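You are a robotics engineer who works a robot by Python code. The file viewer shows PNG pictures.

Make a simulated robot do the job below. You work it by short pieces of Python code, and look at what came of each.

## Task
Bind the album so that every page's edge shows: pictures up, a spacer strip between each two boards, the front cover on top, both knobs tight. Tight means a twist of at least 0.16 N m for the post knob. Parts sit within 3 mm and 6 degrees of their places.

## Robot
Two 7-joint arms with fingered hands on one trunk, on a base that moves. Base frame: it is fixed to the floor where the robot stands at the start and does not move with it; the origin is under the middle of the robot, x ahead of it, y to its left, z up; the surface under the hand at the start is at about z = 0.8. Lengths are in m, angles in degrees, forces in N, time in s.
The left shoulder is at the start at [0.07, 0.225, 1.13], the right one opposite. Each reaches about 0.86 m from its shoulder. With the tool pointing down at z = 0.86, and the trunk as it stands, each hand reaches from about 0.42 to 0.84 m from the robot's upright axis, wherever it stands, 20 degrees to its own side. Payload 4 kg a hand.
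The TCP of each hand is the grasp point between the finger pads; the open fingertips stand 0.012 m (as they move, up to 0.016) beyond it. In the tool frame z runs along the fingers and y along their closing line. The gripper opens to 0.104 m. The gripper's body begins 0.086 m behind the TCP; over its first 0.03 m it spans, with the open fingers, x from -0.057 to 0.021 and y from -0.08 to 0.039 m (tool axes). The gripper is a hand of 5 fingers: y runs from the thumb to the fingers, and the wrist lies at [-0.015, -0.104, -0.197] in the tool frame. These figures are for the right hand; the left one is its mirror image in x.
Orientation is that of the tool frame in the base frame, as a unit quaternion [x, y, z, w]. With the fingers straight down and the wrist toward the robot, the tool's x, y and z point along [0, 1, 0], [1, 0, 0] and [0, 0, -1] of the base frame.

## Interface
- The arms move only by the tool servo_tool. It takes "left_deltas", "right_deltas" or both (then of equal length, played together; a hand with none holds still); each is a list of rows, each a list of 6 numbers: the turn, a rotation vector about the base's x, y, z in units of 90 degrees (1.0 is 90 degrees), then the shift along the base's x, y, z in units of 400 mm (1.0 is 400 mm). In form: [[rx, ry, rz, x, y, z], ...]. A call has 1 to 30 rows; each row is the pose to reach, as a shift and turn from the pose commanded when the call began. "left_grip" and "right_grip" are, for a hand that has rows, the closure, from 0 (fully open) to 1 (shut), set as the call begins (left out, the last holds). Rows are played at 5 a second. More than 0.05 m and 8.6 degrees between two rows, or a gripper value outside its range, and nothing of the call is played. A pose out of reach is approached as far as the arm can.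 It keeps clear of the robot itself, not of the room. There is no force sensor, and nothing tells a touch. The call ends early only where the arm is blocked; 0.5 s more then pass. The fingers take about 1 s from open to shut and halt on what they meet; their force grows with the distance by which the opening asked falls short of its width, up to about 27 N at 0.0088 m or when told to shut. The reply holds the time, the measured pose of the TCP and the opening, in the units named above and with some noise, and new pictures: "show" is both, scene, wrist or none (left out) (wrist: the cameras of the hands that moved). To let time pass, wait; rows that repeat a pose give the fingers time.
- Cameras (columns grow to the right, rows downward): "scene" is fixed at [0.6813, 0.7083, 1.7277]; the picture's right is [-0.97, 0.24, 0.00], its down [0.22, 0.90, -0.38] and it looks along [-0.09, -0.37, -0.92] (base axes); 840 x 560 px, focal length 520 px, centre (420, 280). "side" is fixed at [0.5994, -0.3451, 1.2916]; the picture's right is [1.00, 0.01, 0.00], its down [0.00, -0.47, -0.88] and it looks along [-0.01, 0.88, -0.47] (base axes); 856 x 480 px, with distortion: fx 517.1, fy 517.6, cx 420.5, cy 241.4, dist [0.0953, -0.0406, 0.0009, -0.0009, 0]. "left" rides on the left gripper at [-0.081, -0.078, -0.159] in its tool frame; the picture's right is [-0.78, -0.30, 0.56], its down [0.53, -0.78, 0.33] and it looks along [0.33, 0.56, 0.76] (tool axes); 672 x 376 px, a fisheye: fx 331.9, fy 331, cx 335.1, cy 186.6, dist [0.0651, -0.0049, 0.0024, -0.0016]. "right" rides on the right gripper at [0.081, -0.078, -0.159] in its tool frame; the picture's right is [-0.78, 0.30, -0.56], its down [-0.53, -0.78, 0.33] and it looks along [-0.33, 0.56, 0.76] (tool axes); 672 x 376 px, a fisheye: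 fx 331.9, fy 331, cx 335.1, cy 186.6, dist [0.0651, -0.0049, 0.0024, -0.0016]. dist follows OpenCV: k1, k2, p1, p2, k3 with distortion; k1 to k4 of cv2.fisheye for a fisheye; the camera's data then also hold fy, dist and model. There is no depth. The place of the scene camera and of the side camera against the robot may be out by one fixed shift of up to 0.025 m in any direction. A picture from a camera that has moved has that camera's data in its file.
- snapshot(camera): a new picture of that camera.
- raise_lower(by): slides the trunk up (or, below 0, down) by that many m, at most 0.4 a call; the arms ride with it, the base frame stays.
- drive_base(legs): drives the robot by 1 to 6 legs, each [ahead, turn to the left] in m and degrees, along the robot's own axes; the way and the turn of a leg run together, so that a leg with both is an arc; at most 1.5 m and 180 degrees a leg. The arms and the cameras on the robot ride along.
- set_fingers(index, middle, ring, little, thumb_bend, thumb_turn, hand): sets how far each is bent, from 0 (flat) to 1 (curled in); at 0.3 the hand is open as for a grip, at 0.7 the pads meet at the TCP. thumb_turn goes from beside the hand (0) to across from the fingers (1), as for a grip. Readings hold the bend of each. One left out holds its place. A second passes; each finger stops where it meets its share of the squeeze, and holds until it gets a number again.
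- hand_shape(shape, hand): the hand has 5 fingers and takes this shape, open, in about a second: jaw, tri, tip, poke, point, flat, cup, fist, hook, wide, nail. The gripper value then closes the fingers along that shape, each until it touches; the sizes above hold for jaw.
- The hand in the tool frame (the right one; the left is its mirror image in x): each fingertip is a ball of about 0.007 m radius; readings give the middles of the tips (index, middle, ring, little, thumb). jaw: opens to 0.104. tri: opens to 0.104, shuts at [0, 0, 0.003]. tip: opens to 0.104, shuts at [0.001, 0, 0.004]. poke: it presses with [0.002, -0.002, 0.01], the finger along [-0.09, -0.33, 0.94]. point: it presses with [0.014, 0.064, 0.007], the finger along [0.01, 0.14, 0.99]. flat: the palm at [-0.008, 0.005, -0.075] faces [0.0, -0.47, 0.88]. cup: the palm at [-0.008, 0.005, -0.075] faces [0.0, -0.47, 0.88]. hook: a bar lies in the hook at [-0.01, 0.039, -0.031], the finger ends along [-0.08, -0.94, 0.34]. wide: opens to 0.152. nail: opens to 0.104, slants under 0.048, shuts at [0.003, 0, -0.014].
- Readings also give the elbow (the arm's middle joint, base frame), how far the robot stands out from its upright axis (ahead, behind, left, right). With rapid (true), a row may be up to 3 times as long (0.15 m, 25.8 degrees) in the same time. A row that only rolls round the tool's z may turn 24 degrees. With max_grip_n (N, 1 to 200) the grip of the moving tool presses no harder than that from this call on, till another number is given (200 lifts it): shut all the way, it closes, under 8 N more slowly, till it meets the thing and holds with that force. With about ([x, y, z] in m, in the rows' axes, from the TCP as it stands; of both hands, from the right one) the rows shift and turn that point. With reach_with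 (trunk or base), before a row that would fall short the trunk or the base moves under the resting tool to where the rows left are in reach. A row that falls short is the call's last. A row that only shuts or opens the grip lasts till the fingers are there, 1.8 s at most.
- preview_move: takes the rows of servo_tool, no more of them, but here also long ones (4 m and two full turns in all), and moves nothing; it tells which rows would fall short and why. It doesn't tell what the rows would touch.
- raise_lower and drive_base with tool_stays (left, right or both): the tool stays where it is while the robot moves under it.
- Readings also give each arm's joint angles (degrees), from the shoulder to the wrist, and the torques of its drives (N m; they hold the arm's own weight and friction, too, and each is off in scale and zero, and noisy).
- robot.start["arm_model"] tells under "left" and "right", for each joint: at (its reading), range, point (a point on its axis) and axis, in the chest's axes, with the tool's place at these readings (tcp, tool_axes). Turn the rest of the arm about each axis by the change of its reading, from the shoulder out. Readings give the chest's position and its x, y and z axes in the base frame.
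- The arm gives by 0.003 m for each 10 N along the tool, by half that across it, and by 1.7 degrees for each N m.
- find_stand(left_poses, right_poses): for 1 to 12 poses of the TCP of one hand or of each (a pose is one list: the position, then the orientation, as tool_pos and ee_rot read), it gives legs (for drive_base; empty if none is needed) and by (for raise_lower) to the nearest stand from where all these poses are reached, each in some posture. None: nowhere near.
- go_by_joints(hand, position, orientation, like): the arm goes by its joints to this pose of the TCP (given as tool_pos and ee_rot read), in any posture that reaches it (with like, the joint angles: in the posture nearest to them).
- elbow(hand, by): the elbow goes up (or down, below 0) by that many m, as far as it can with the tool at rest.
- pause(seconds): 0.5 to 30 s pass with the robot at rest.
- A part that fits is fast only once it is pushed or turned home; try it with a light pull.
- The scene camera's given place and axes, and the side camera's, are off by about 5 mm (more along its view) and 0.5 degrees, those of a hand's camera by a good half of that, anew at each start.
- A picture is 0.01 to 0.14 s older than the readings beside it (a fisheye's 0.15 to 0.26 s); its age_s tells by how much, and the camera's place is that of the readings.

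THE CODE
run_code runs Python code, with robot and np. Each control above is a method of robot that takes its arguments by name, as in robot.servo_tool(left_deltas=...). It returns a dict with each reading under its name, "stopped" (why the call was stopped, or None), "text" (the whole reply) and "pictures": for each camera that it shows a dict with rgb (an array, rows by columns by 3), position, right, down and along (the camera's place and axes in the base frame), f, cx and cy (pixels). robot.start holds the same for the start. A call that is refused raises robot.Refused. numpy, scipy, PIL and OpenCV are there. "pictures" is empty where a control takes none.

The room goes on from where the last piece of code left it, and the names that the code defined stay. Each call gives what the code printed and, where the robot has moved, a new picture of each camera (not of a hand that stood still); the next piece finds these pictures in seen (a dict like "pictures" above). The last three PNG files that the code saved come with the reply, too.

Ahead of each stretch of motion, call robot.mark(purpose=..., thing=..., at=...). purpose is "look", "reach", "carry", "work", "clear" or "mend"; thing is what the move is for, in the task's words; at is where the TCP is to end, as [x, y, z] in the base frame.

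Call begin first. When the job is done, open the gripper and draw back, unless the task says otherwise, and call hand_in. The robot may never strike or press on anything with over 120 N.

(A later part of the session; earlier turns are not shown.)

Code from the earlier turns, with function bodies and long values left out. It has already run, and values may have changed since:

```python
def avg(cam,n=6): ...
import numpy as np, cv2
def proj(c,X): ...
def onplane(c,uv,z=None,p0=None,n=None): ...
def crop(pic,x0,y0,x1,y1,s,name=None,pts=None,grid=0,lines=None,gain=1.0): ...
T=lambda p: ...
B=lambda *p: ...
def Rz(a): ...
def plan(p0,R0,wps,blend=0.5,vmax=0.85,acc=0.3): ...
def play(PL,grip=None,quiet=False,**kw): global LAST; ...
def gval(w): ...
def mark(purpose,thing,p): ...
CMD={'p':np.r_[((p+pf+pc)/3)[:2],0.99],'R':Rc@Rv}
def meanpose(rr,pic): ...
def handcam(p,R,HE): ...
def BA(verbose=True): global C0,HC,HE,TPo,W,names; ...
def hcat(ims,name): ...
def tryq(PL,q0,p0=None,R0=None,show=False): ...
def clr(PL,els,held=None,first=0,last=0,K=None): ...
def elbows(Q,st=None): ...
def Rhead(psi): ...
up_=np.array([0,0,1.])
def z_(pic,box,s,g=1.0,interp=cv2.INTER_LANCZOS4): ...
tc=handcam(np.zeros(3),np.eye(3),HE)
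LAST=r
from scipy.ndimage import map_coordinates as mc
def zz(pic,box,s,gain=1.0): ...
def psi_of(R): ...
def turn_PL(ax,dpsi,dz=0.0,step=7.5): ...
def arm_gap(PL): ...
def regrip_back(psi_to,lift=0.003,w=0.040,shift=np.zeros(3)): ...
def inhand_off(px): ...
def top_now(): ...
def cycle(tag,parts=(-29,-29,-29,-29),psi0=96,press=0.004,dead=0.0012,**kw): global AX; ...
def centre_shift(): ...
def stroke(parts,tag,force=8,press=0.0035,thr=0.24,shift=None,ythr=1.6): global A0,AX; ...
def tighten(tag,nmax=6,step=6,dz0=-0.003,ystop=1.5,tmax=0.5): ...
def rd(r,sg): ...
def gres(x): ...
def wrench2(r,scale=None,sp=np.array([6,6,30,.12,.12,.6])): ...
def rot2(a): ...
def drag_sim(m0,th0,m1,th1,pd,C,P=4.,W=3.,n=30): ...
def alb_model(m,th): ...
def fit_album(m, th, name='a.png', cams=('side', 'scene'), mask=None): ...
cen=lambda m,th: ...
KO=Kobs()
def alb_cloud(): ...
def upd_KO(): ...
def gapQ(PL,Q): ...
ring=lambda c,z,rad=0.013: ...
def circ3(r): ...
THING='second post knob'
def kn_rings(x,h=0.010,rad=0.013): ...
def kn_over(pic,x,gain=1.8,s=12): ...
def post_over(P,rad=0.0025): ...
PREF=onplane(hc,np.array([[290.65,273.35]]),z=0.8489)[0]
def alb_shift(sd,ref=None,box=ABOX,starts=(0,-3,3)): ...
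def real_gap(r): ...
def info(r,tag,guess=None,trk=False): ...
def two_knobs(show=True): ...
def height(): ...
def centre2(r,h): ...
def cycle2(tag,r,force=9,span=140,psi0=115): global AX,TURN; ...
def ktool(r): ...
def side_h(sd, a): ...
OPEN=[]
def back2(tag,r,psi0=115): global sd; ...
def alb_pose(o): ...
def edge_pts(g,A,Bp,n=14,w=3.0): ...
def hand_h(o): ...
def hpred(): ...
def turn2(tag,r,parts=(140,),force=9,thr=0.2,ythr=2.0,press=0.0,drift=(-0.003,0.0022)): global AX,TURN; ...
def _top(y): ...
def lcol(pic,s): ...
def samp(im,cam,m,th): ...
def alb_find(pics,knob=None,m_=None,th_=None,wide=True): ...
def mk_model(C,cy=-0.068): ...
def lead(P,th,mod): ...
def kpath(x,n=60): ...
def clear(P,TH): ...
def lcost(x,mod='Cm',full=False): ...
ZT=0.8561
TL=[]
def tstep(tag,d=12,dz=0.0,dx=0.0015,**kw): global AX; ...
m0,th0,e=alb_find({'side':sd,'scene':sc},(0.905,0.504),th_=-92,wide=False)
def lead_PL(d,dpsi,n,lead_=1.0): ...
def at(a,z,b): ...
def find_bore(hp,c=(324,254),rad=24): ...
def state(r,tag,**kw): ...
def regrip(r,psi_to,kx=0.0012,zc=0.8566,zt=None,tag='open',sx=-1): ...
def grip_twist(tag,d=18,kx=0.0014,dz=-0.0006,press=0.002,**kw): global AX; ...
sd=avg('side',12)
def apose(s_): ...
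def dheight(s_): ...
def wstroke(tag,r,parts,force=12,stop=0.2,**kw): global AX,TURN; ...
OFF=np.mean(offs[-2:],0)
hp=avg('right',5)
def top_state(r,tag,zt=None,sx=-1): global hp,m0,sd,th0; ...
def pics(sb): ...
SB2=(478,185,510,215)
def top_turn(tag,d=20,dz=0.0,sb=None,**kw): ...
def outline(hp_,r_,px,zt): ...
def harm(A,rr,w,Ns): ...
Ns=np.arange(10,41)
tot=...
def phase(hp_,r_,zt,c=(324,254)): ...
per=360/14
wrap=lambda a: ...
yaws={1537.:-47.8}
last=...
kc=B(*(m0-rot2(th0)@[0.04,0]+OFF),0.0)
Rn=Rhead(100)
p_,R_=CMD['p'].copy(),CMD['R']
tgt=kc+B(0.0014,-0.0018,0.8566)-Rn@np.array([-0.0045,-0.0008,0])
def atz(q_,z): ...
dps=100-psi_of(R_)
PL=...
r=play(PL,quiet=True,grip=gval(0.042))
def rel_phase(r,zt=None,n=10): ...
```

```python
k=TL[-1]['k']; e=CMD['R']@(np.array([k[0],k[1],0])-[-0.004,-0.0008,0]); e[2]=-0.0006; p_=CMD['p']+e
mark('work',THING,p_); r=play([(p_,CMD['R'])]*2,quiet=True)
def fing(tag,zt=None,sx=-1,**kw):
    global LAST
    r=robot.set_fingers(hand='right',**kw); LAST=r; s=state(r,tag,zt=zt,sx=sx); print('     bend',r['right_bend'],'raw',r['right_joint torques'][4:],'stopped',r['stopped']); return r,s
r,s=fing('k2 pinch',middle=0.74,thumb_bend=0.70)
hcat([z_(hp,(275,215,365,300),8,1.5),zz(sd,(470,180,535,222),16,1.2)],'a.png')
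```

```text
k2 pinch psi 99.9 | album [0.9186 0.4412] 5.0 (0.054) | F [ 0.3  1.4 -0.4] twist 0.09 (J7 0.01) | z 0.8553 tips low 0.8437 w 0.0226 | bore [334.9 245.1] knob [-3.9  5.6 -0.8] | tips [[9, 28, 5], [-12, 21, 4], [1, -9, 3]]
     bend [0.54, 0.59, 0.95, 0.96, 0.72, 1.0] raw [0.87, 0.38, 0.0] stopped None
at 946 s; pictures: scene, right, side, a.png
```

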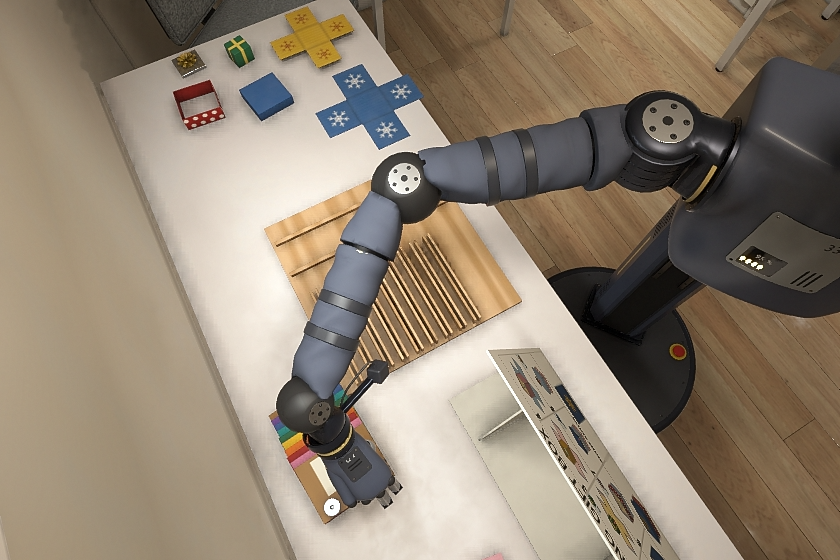

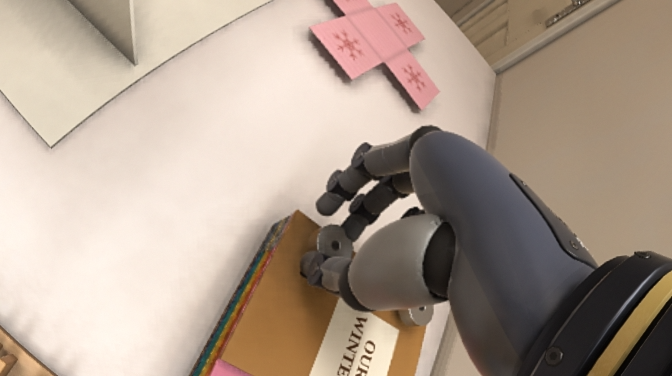

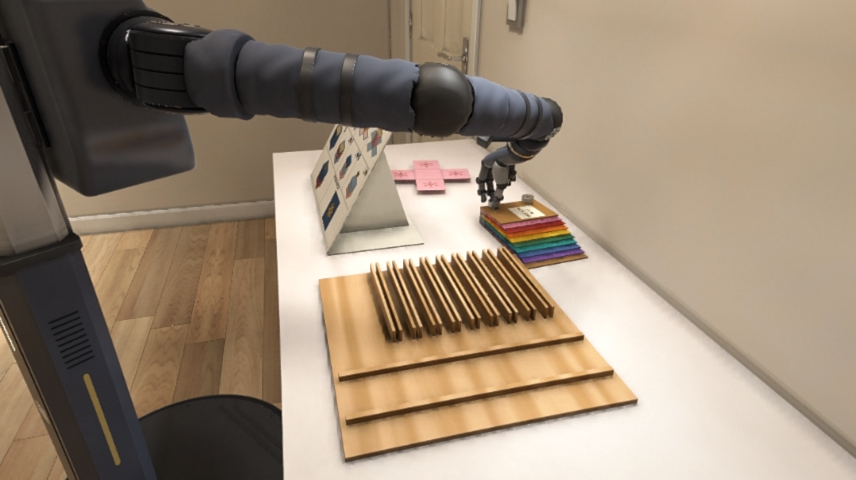

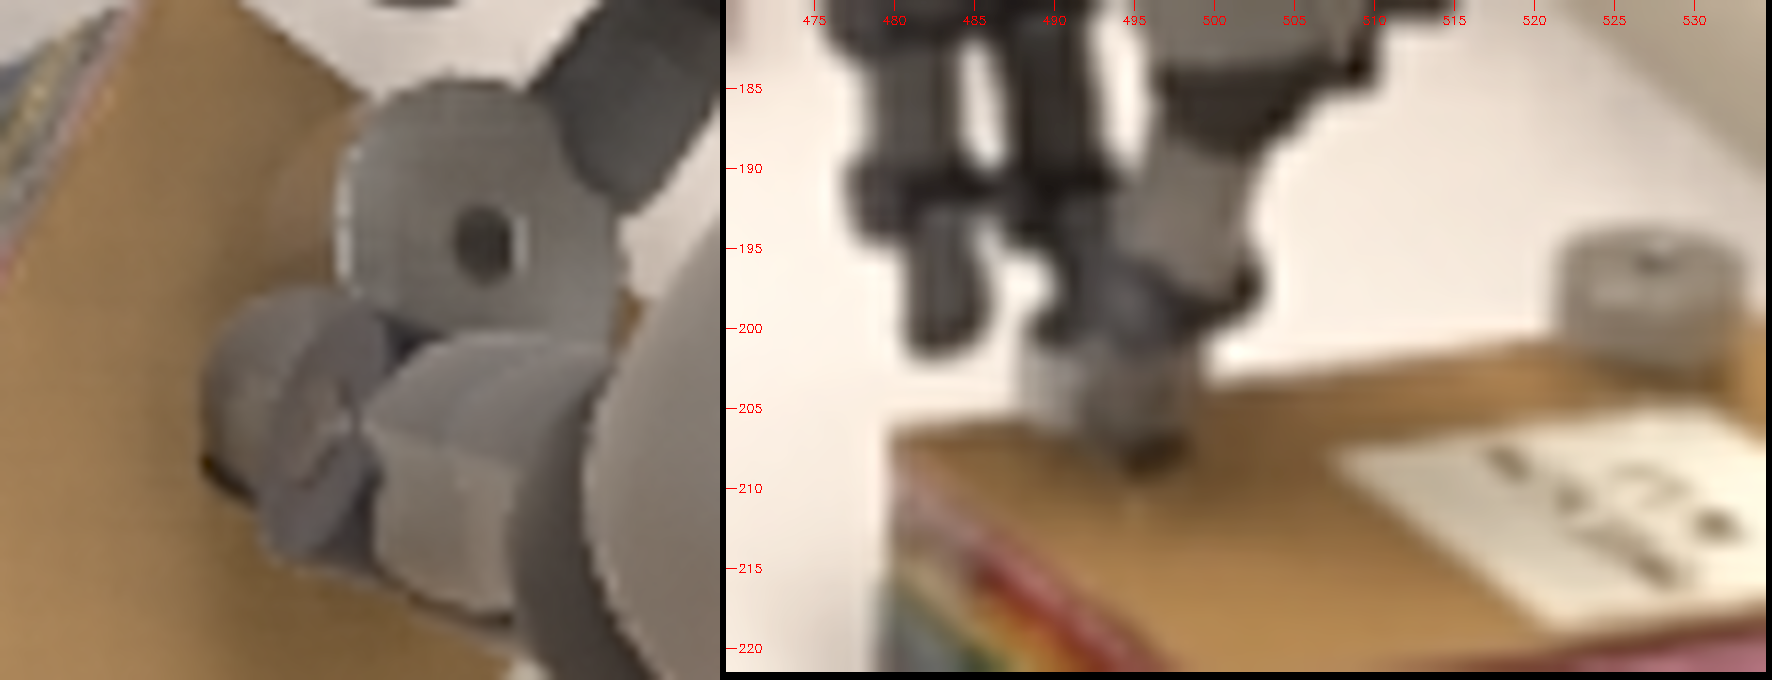

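```python
r,s=fing('k2 pinch',middle=0.82); print(r['text'][-900:])
hcat([z_(hp,(275,215,365,300),8,1.5),zz(sd,(470,180,535,222),16,1.2)],'a.png')
```

```text
k2 pinch psi 99.9 | album [0.9239 0.4498] 12.6 (0.055) | F [-0.8  0.6 -0.3] twist 0.05 (J7 -0.03) | z 0.8550 tips low 0.8389 w 0.0239 | bore [342.6 246. ] knob [-8.7  7.5 -1.1] | tips [[9, 28, 5], [-11, 24, 9], [-6, -8, 1]]
     bend [0.54, 0.53, 0.95, 0.96, 0.69, 1.0] raw [0.71, 0.12, 0.01] stopped None
, -41.9, 142.5, 100.3, -57.4, 30.2]
left_joint torques: [-0.02, 4.66, 5.03, -4.28, -0.21, 0.61, -0.03]
left_elbow: [-0.3869, 0.7003, 1.2646]
right_tool_pos: [0.7288, 0.6464, 0.8558]
right_ee_rot: [-0.22, 0.976, 0.0, 0.0]
right_grip_width: 0.0239
right_shape: fingers
right_bend: [0.54, 0.53, 0.95, 0.96, 0.69, 1.0]
right_fingertips: [[0.0086, 0.0281, 0.0046], [-0.0113, 0.0245, 0.0091], [-0.0249, -0.0075, -0.0554], [-0.0352, -0.0081, -0.0614], [-0.0058, -0.0081, 0.0012]]
right_joint angles: [82.2, 58.2, -99.3, 62.1, 131.3, -59.8, -76.1]
right_joint torques: [12.08, 0.94, 7.59, 0.05, 0.71, 0.12, 0.01]
right_elbow: [0.5999, 0.3256, 1.1355]
trunk travel left (down, up): [-0.658, 0.282]
robot x, y, heading: [0.0541, 0.4383, 50.6]
stands out: [0.655, 0.27, 0.582, 0.562]
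chest position: [0.0504, 0.4383, 1.1654]
chest axes: [[0.6316, 0.7753, 0.0], [-0.7753, 0.6316, 0.0002], [0.0002, -0.0001, 1.0]]
at 948 s; pictures: scene, side, a.png
```

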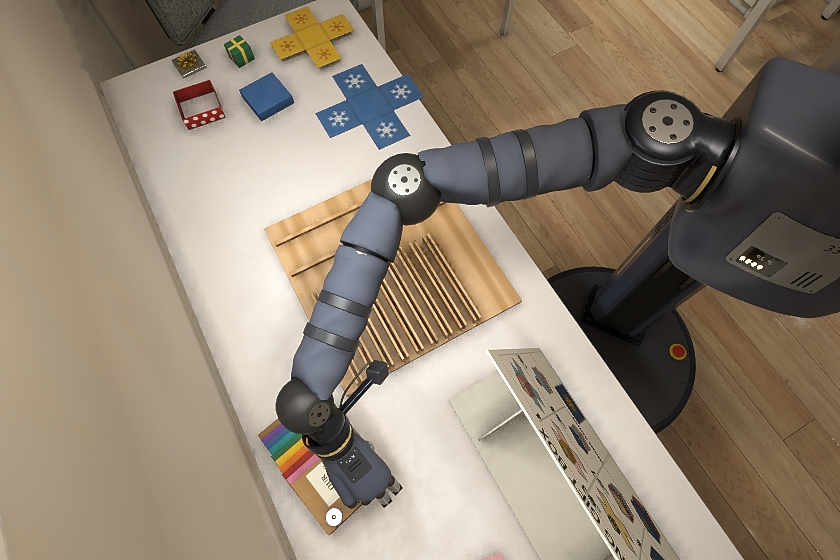

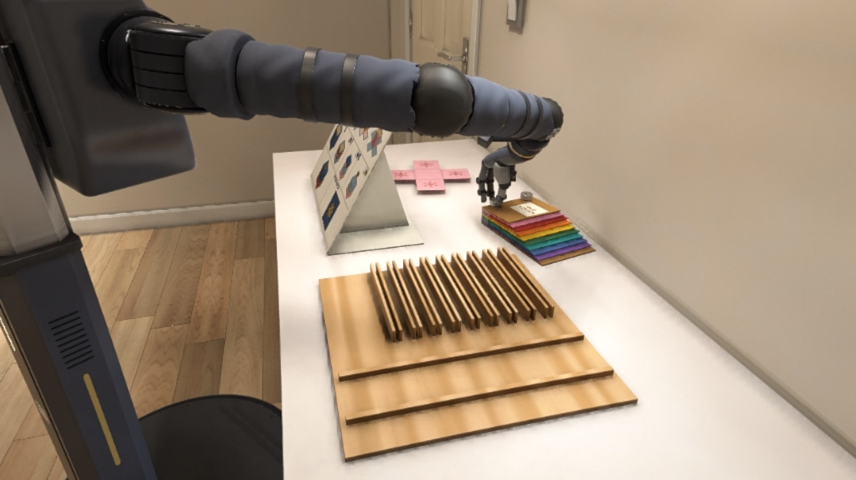

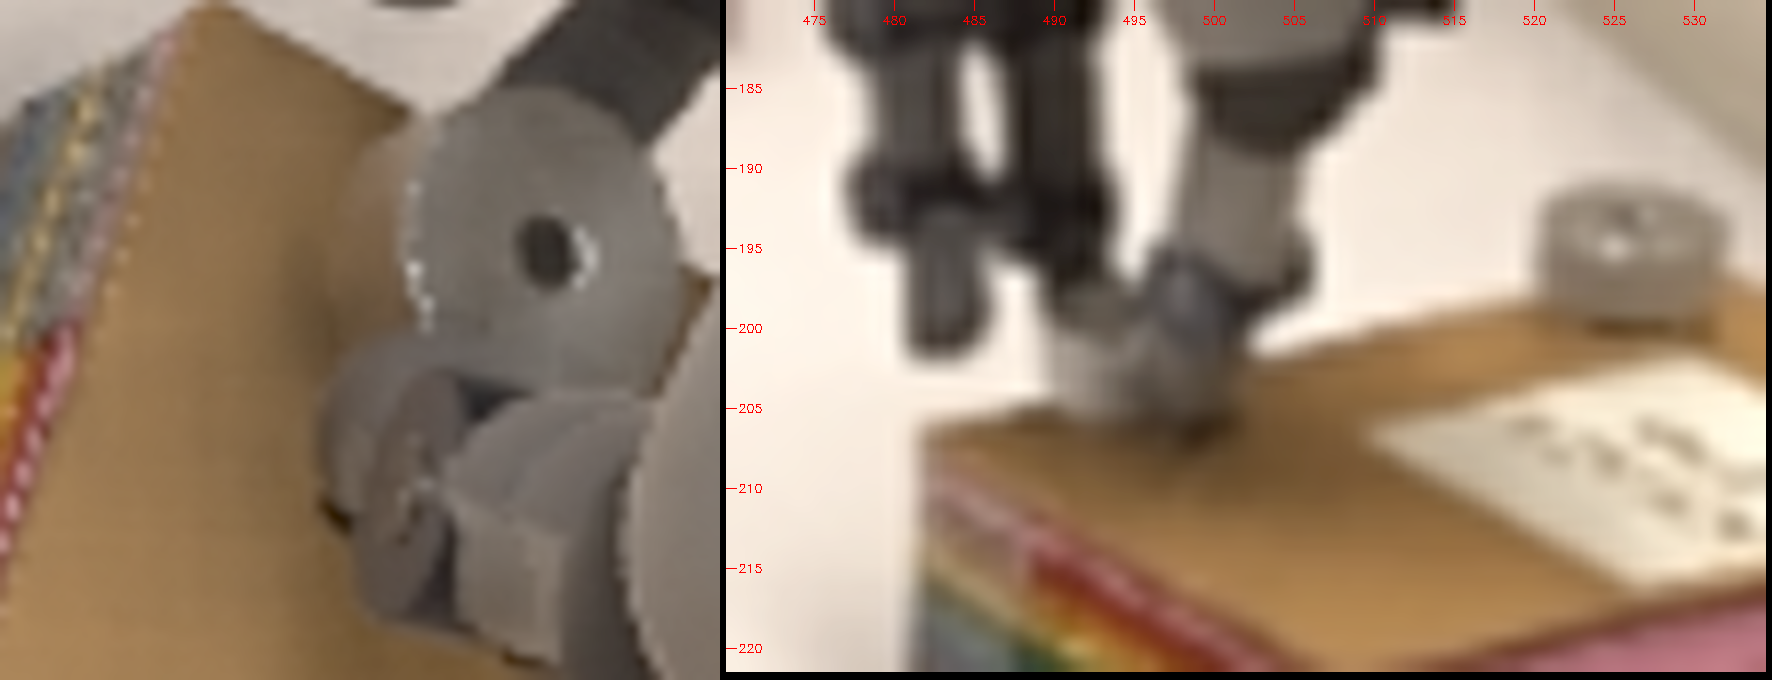

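```python
k=TL[-1]['k']; e=CMD['R']@(np.array([k[0],k[1],0])-[0,0.0012,0]); e[2]=0; p_=CMD['p'].copy(); Rk=CMD['R']
PL=[(p_,Rk)]*2+[(atz(p_+e*a,z),Rk) for a,z in ((0.3,0.861),(0.8,0.869),(1,0.8745),(1,0.8745),(1,0.8745))]
mark('work',THING,atz(p_+e,0.865)); r=play(PL,quiet=True,grip=gval(0.042)); print(r['right_shape'])
def hover_state(r,tag,zt=None,sx=-1):
    h=avg('right',3); s=state(r,tag,zt=zt,sx=sx,guess=find_bore(h,c=(312,256),rad=18)[0]); h=avg('right',12); s['hp']=h
    ph,amp,cnt=phase(h,r,ZT if zt is None else zt,c=(312,256)); s['ph']=wrap(ph-th0); print('   facet phase against the album %.1f (amp %.2f, n %d)'%(s['ph'],amp,cnt)); return s
s=hover_state(r,'k2 hover')
hcat([z_(hp,(275,215,365,300),8,1.5),zz(sd,(470,180,535,222),16,1.2)],'a.png')
```

```text
tri
k2 hover psi 100.0 | album [0.9233 0.4505] 12.5 (0.054) | F [ 0.   0.2 -0.2] twist 0.03 (J7 -0.06) | z 0.8725 tips low 0.8614 w 0.0423 | bore [312.8 252.2] knob [-0.2  2.3 16.4] | tips [[9, 28, 4], [-8, 29, 4], [-1, -29, 4]]
   facet phase against the album 6.2 (amp 0.08, n 75)
at 950 s; pictures: scene, right, side, a.png
```

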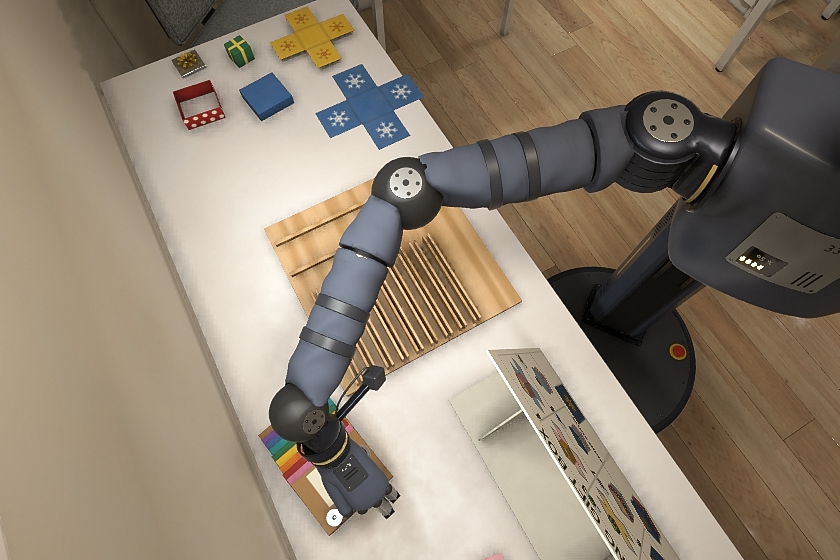

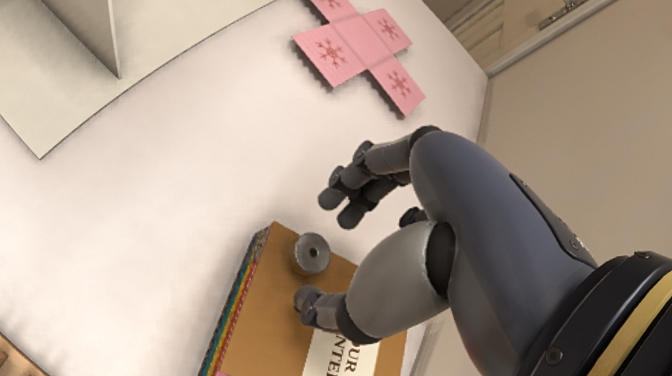

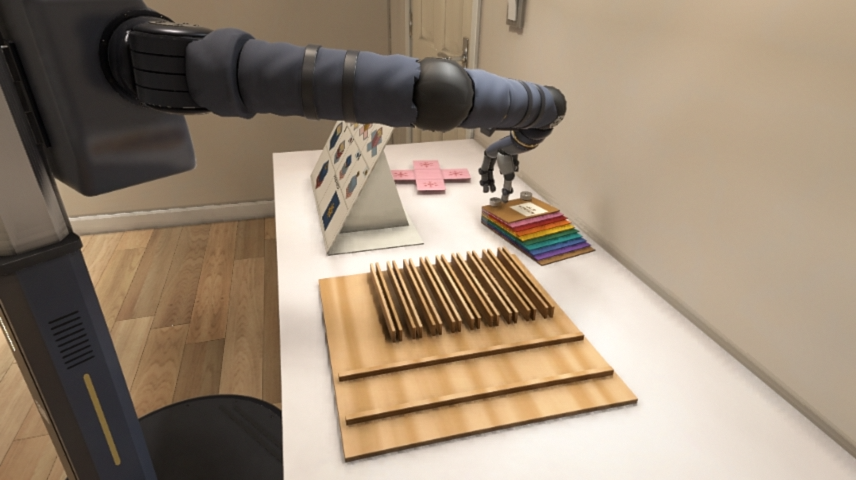

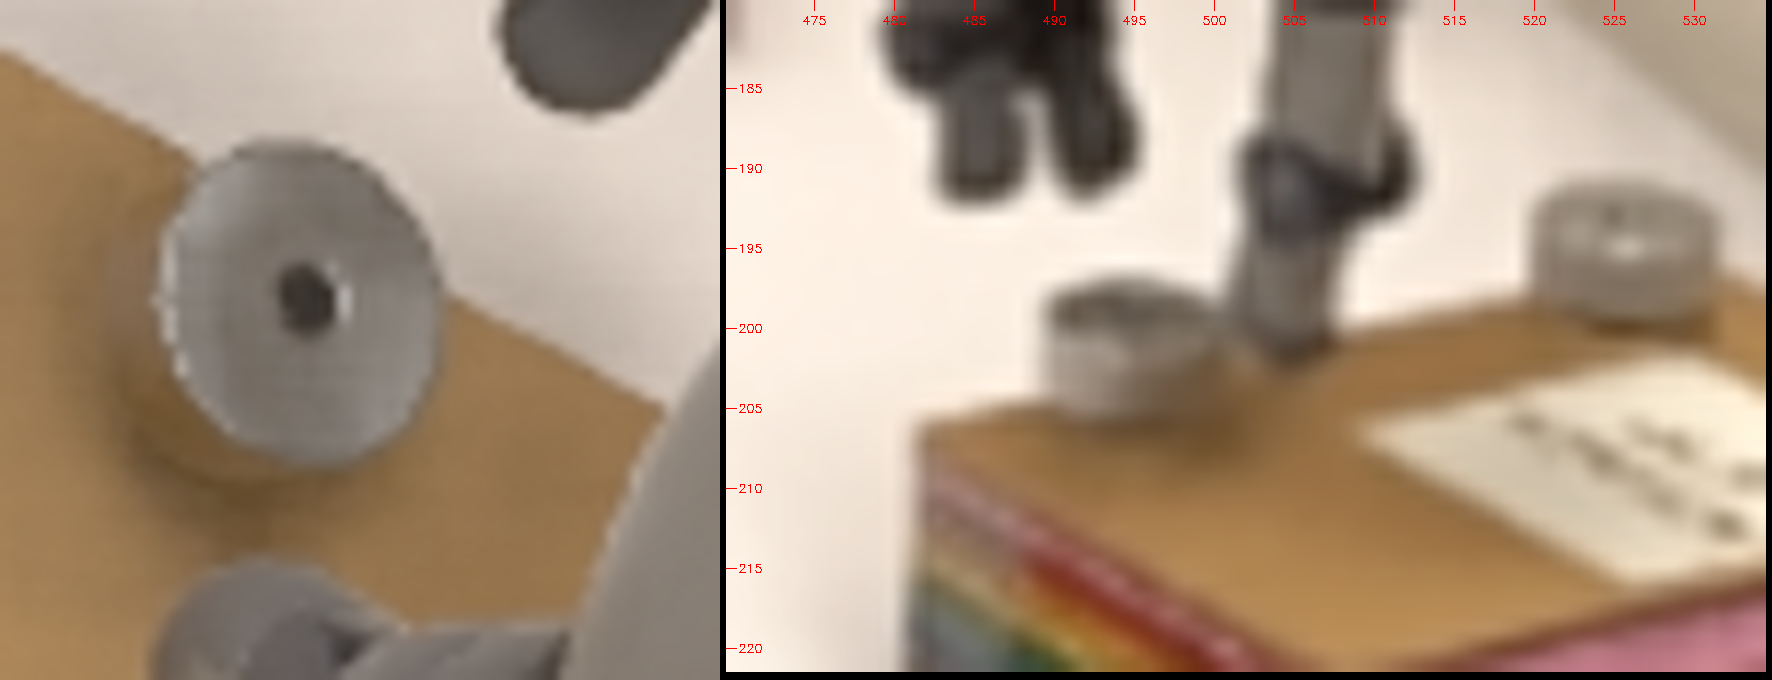

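```python
k=TL[-1]['k']; Rk=CMD['R']; p_=CMD['p']+Rk@np.array([k[0],k[1]-0.003,0]); HOV=TL[-1]
PL=[(atz(p_,z),Rk) for z in (0.8745,0.874,0.872,0.869,0.8645,0.858,0.851,0.8455,0.8455,0.8455)]
mark('work',THING,atz(p_,0.864)); r=play(PL,quiet=True,grip=gval(0.0065),max_grip_n=200); s=top_state(r,'k2 top')
hcat(pics(SB2)+[crop(hp,288,225,345,285,7,gain=1.5,lines=[proj(tc,kn_rings(np.r_[s['k']*1000,0,0])[0])])],'a.png')
```

```text
k2 top psi 99.8 | album [0.9233 0.4507] 12.7 (0.055) | F [  2.2   0.8 -31.3] twist -0.00 (J7 -0.06; raw [-2.19, 0.25, -0.41]) | z 0.8648 tilt [-1.1 -0.7  0.2] w 0.0081
     knob in tool [-1.3 -1.1  8.7] | tips [[8.0, 6.8, 2.7], [-9.6, 9.1, 3.1], [0.2, -12.0, 3.5]] | radius [12.2 13.  11.1] over top [6.  5.9 4.9]
at 953 s; pictures: scene, right, left, side, a.png
```

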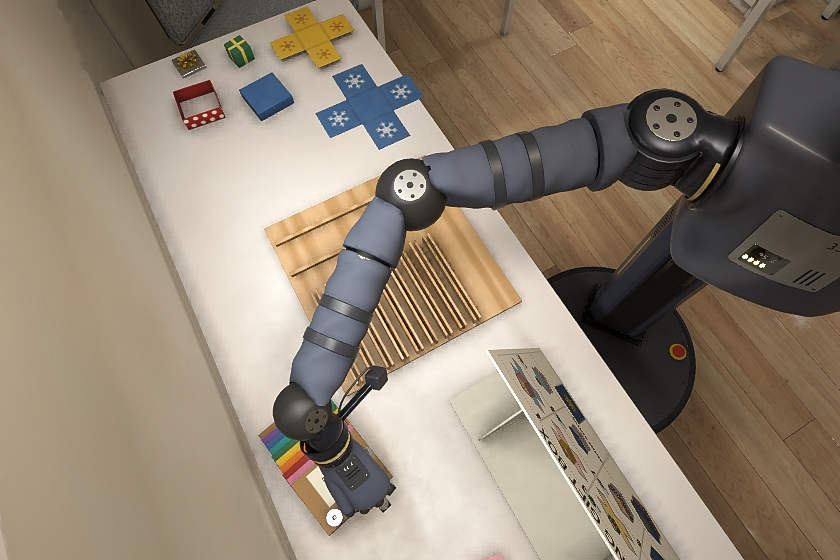

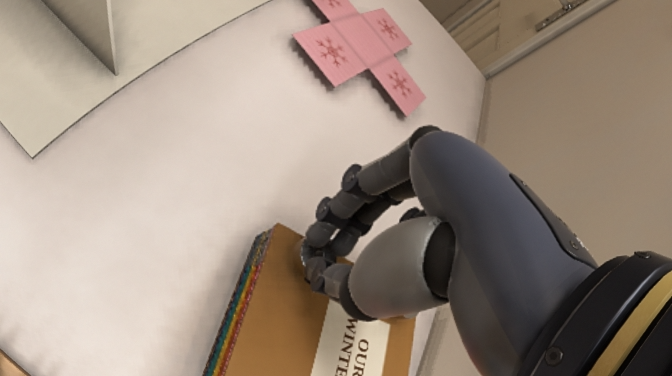

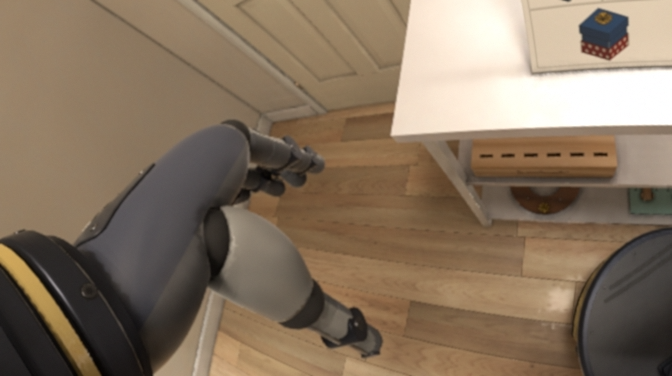

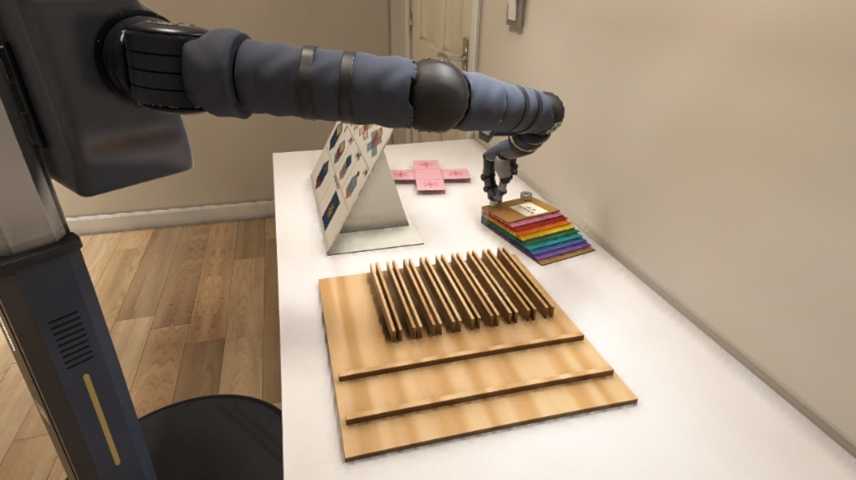

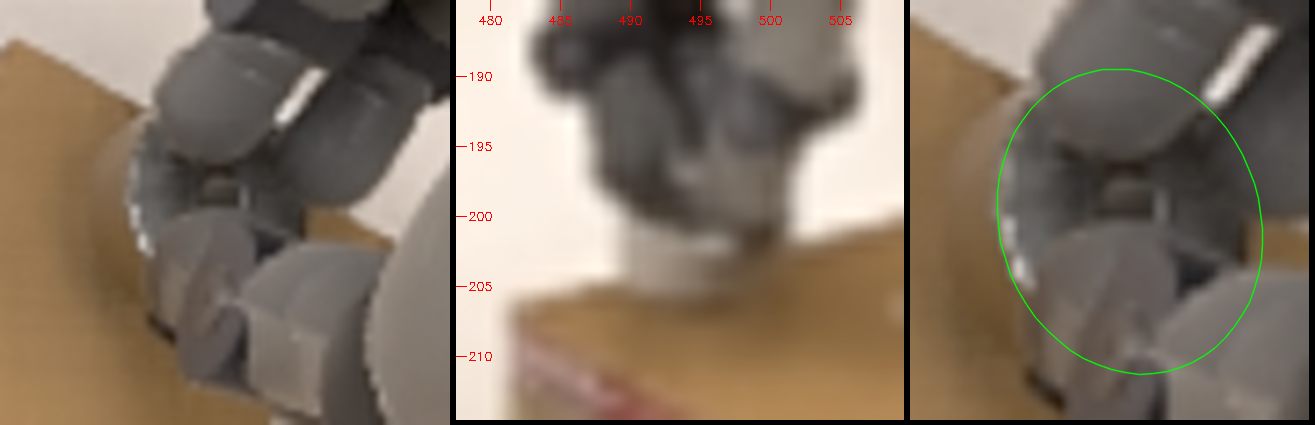

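```python
AX=CMD['p']+CMD['R']@np.array([-0.0003,0.0015,0])
PL=turn_PL(AX,-68,step=8.5); PL=[(a-0.003*min(1,(i+1)/2)*up_,b) for i,(a,b) in enumerate(PL)]; print(arm_gap(PL))
r=play(PL,quiet=True); s=top_state(r,'k2 top'); print(r['right_joint torques'],wrench2(r))
hcat(pics(SB2)+[crop(hp,288,225,345,285,7,gain=1.5,lines=[proj(tc,kn_rings(np.r_[s['k']*1000,0,0])[0])])],'a.png')
```

```text
[(69, 20, [102, 62, -127, 92, 64, -35, 51], np.float64(0.0)), (69, 20, [102, 62, -126, 92, 64, -36, 51], np.float64(0.0005))]
k2 top psi 32.6 | album [0.9243 0.4508] 12.3 (0.046) | F [  6.8   4.5 -32.8] twist 0.18 (J7 0.13; raw [0.29, -0.86, -0.11]) | z 0.8626 tilt [-1.5  0.1 -0.6] w 0.0086
     knob in tool [-3.5  2.1  6.6] | tips [[9.3, 10.4, 3.7], [-8.7, 5.1, -0.4], [-8.4, -6.9, 1.4]] | radius [15.2  5.9 10.4] over top [3.1 7.  4.9]
[-0.26, -2.22, -4.74, -1.44, 0.29, -0.86, -0.11] (array([  6.8356,   4.4511, -32.78  ]), np.float64(0.18151641149814074), np.float64(4.526689638829349), array([-0.0012, -0.0564]))
at 955 s; pictures: scene, right, side, a.png
```

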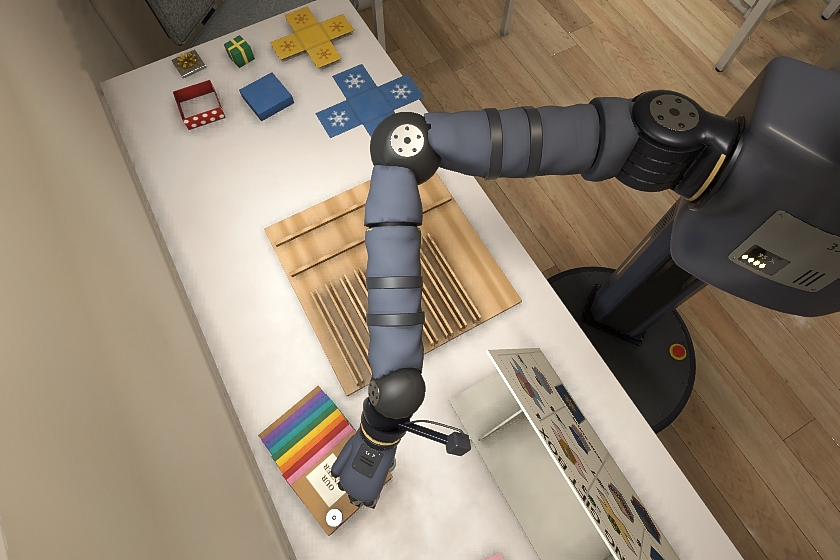

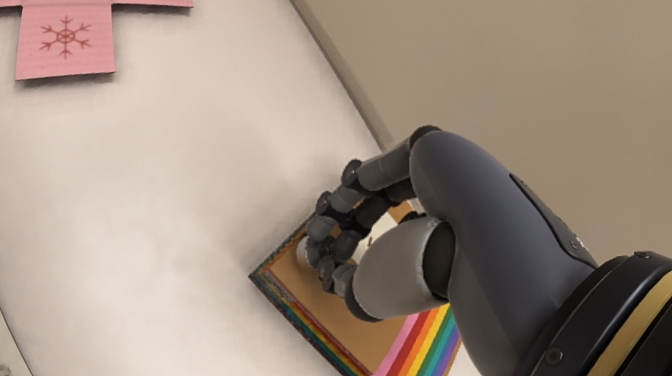

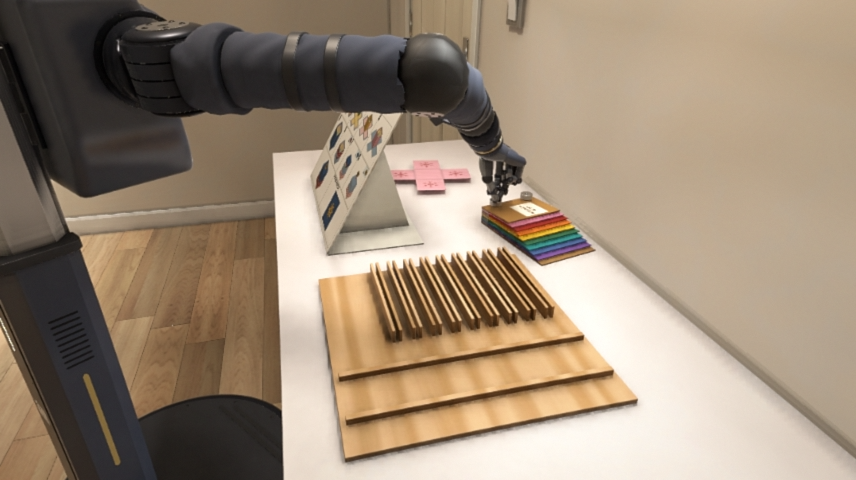

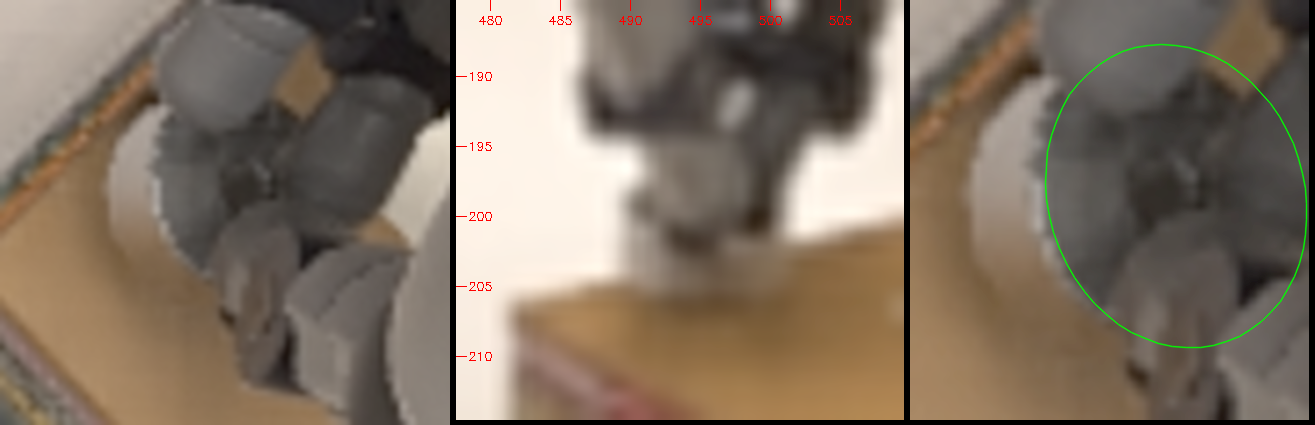

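```python
PL=turn_PL(AX,-26,step=8.6); print(arm_gap(PL)); assert min(x[0] for x in arm_gap(PL))>14
r=play(PL,quiet=True); s=top_state(r,'k2 top'); print(r['right_joint torques'],wrench2(r))
hcat(pics(SB2)+[crop(hp,288,225,345,285,7,gain=1.5,lines=[proj(tc,kn_rings(np.r_[s['k']*1000,0,0])[0])])],'a.png')
```

```text
[(36, 30, [94, 59, -115, 94, 51, -57, 83], np.float64(0.0)), (36, 30, [94, 59, -115, 94, 51, -57, 83], np.float64(0.0001))]
k2 top psi 6.8 | album [0.9244 0.4506] 12.2 (0.045) | F [  2.1  -2.8 -32.2] twist 0.41 (J7 0.40; raw [1.72, -1.17, -0.09]) | z 0.8617 tilt [-1.3  0.5 -0.8] w 0.0094
     knob in tool [-4.6  1.8  5.6] | tips [[9.2, 9.5, 2.1], [-9.3, 6.6, 0.3], [-11.6, -7.0, -0.1]] | radius [15.7  6.7 11.4] over top [3.8 5.4 5.5]
[-0.97, 2.01, -7.05, -1.2, 1.72, -1.17, -0.09] (array([  2.1201,  -2.8276, -32.1575]), np.float64(0.40511763373806847), np.float64(7.234510385943942), array([-0.0067, -0.1147]))
at 956 s; pictures: scene, right, side, a.png
```

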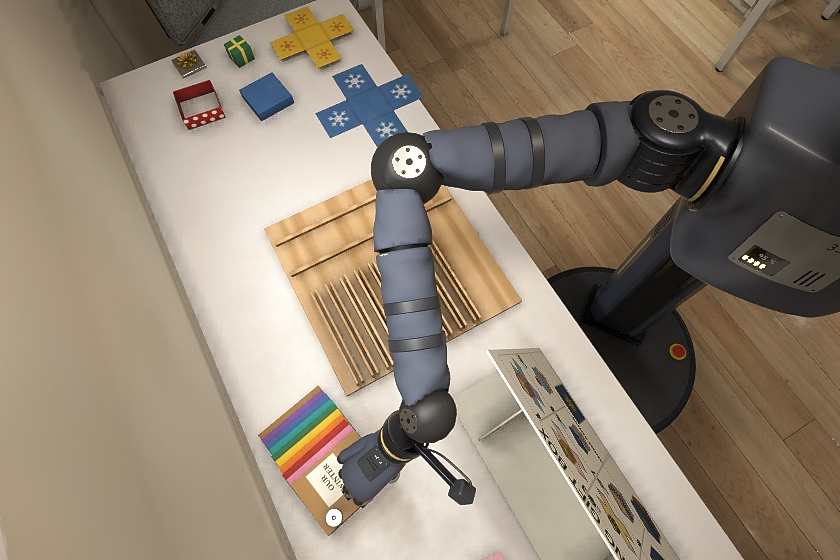

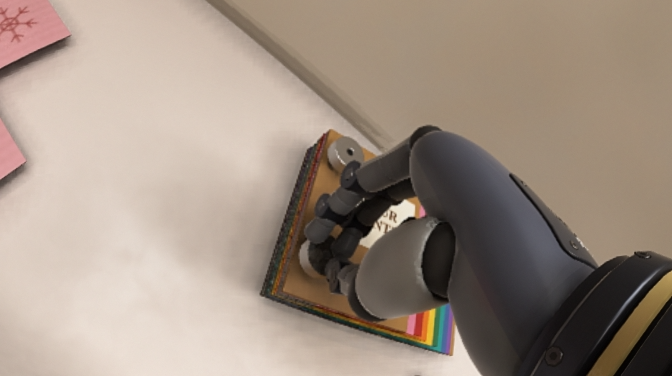

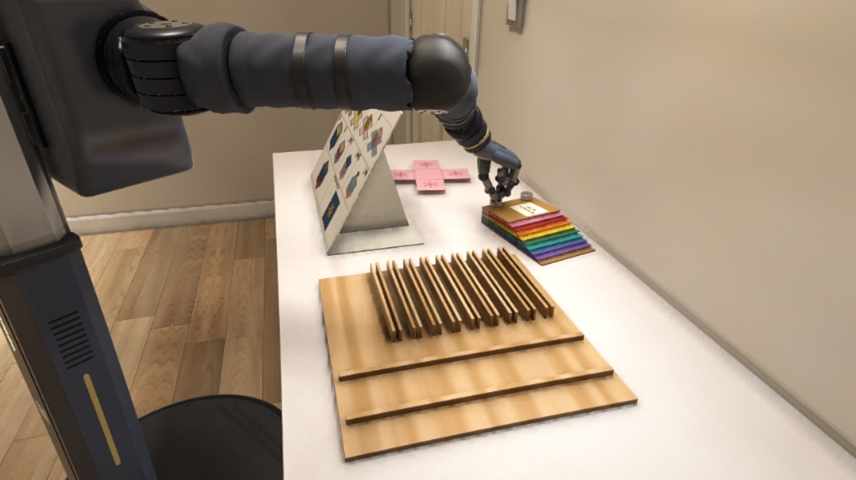

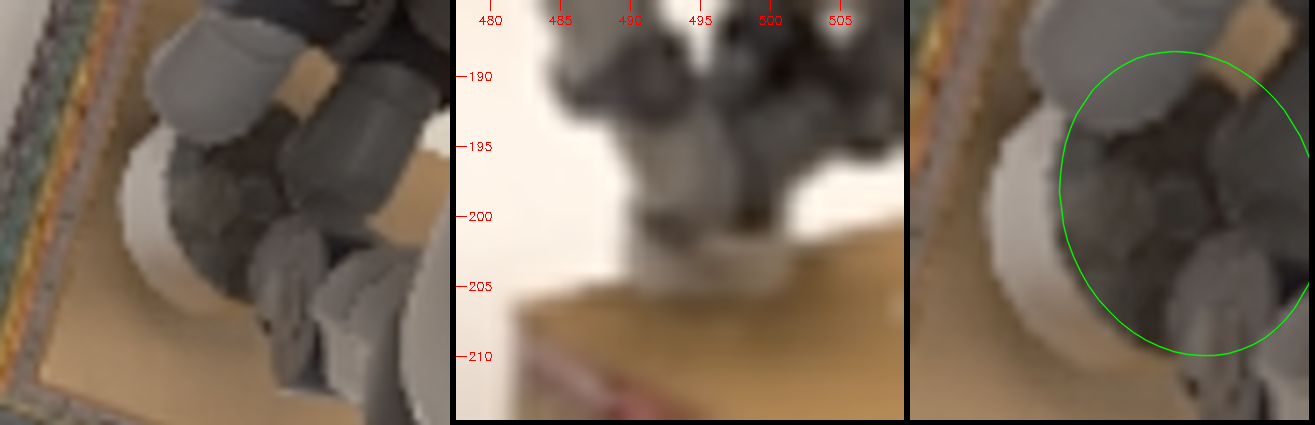

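```python
Z1=0.8546; p_,R_=CMD['p'].copy(),CMD['R']
kc=B(*(m0+rot2(th0)@[0.04,0]+OFF),0.0); Rn=Rhead(80); tgt=kc+B(0.0014,-0.0018,0.892)-Rn@np.array([0,0.003,0])
PL1=[(atz(p_,z),R_) for z in (0.849,0.857,0.866,0.876,0.885)]
PL2=plan(PL1[-1][0],R_,[(tgt,Rn,0.95)],blend=0); PL=PL1+PL2+PL2[-1:]*2
PLt=PL+[(atz(tgt,z),Rn) for z in (0.87,0.845)]+[(atz(tgt,0.842),Rhead(a)) for a in np.arange(72,-17,-8.)]
Qs,e=tryq(PLt,np.array(LAST['right_joint angles']))[1]; print(len(PL),arm_gap(PLt),'q4 min',Qs[:,3].min(),{k_:v for k_,v in clr(PLt,elbows(Qs),K={'stand':KO['stand']}).items()})
assert Qs[:,3].min()>20
THING='first post knob'; mark('reach',THING,atz(tgt,0.864)); r=play(PL,quiet=True)
h=avg('right',3); p,R=meanpose(r,h); g=proj(handcam(p,R,HE),atz(kc,Z1))[0]; print(g)
s=state(r,'k1 hover',zt=Z1,sx=1,guess=find_bore(h,c=(int(g[0]),int(g[1])),rad=12)[0]); hp=avg('right',14); s['hp']=hp; H1=s
hcat([crop(hp,130,170,370,330,6,gain=1.4,grid=20)],'a.png')
```

```text
20 [(36, 20, [97, 40, -126, 66, 67, -58, 92], np.float64(0.0)), (36, 21, [97, 41, -125, 66, 67, -59, 92], np.float64(0.0004))] q4 min 33.7536950072162 {'hand-stand': (0.052, 2), 'hand-wall': (0.043, 22), 'arm-stand': (0.037, 0), 'arm-wall': (0.063, 17)}
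[298.8898 255.7391]
k1 hover psi 79.9 | album [0.9269 0.4423] 10.1 (0.051) | F [ 0.  -0.  -0.3] twist 0.10 (J7 0.01) | z 0.8906 tips low 0.8797 w 0.0050 | bore [299.  270.3] knob [-4.4 -5.2 36. ] | tips [[10, 10, 4], [-8, 10, 4], [0, -11, 3]]
at 960 s; pictures: scene, right, left, side, a.png
```

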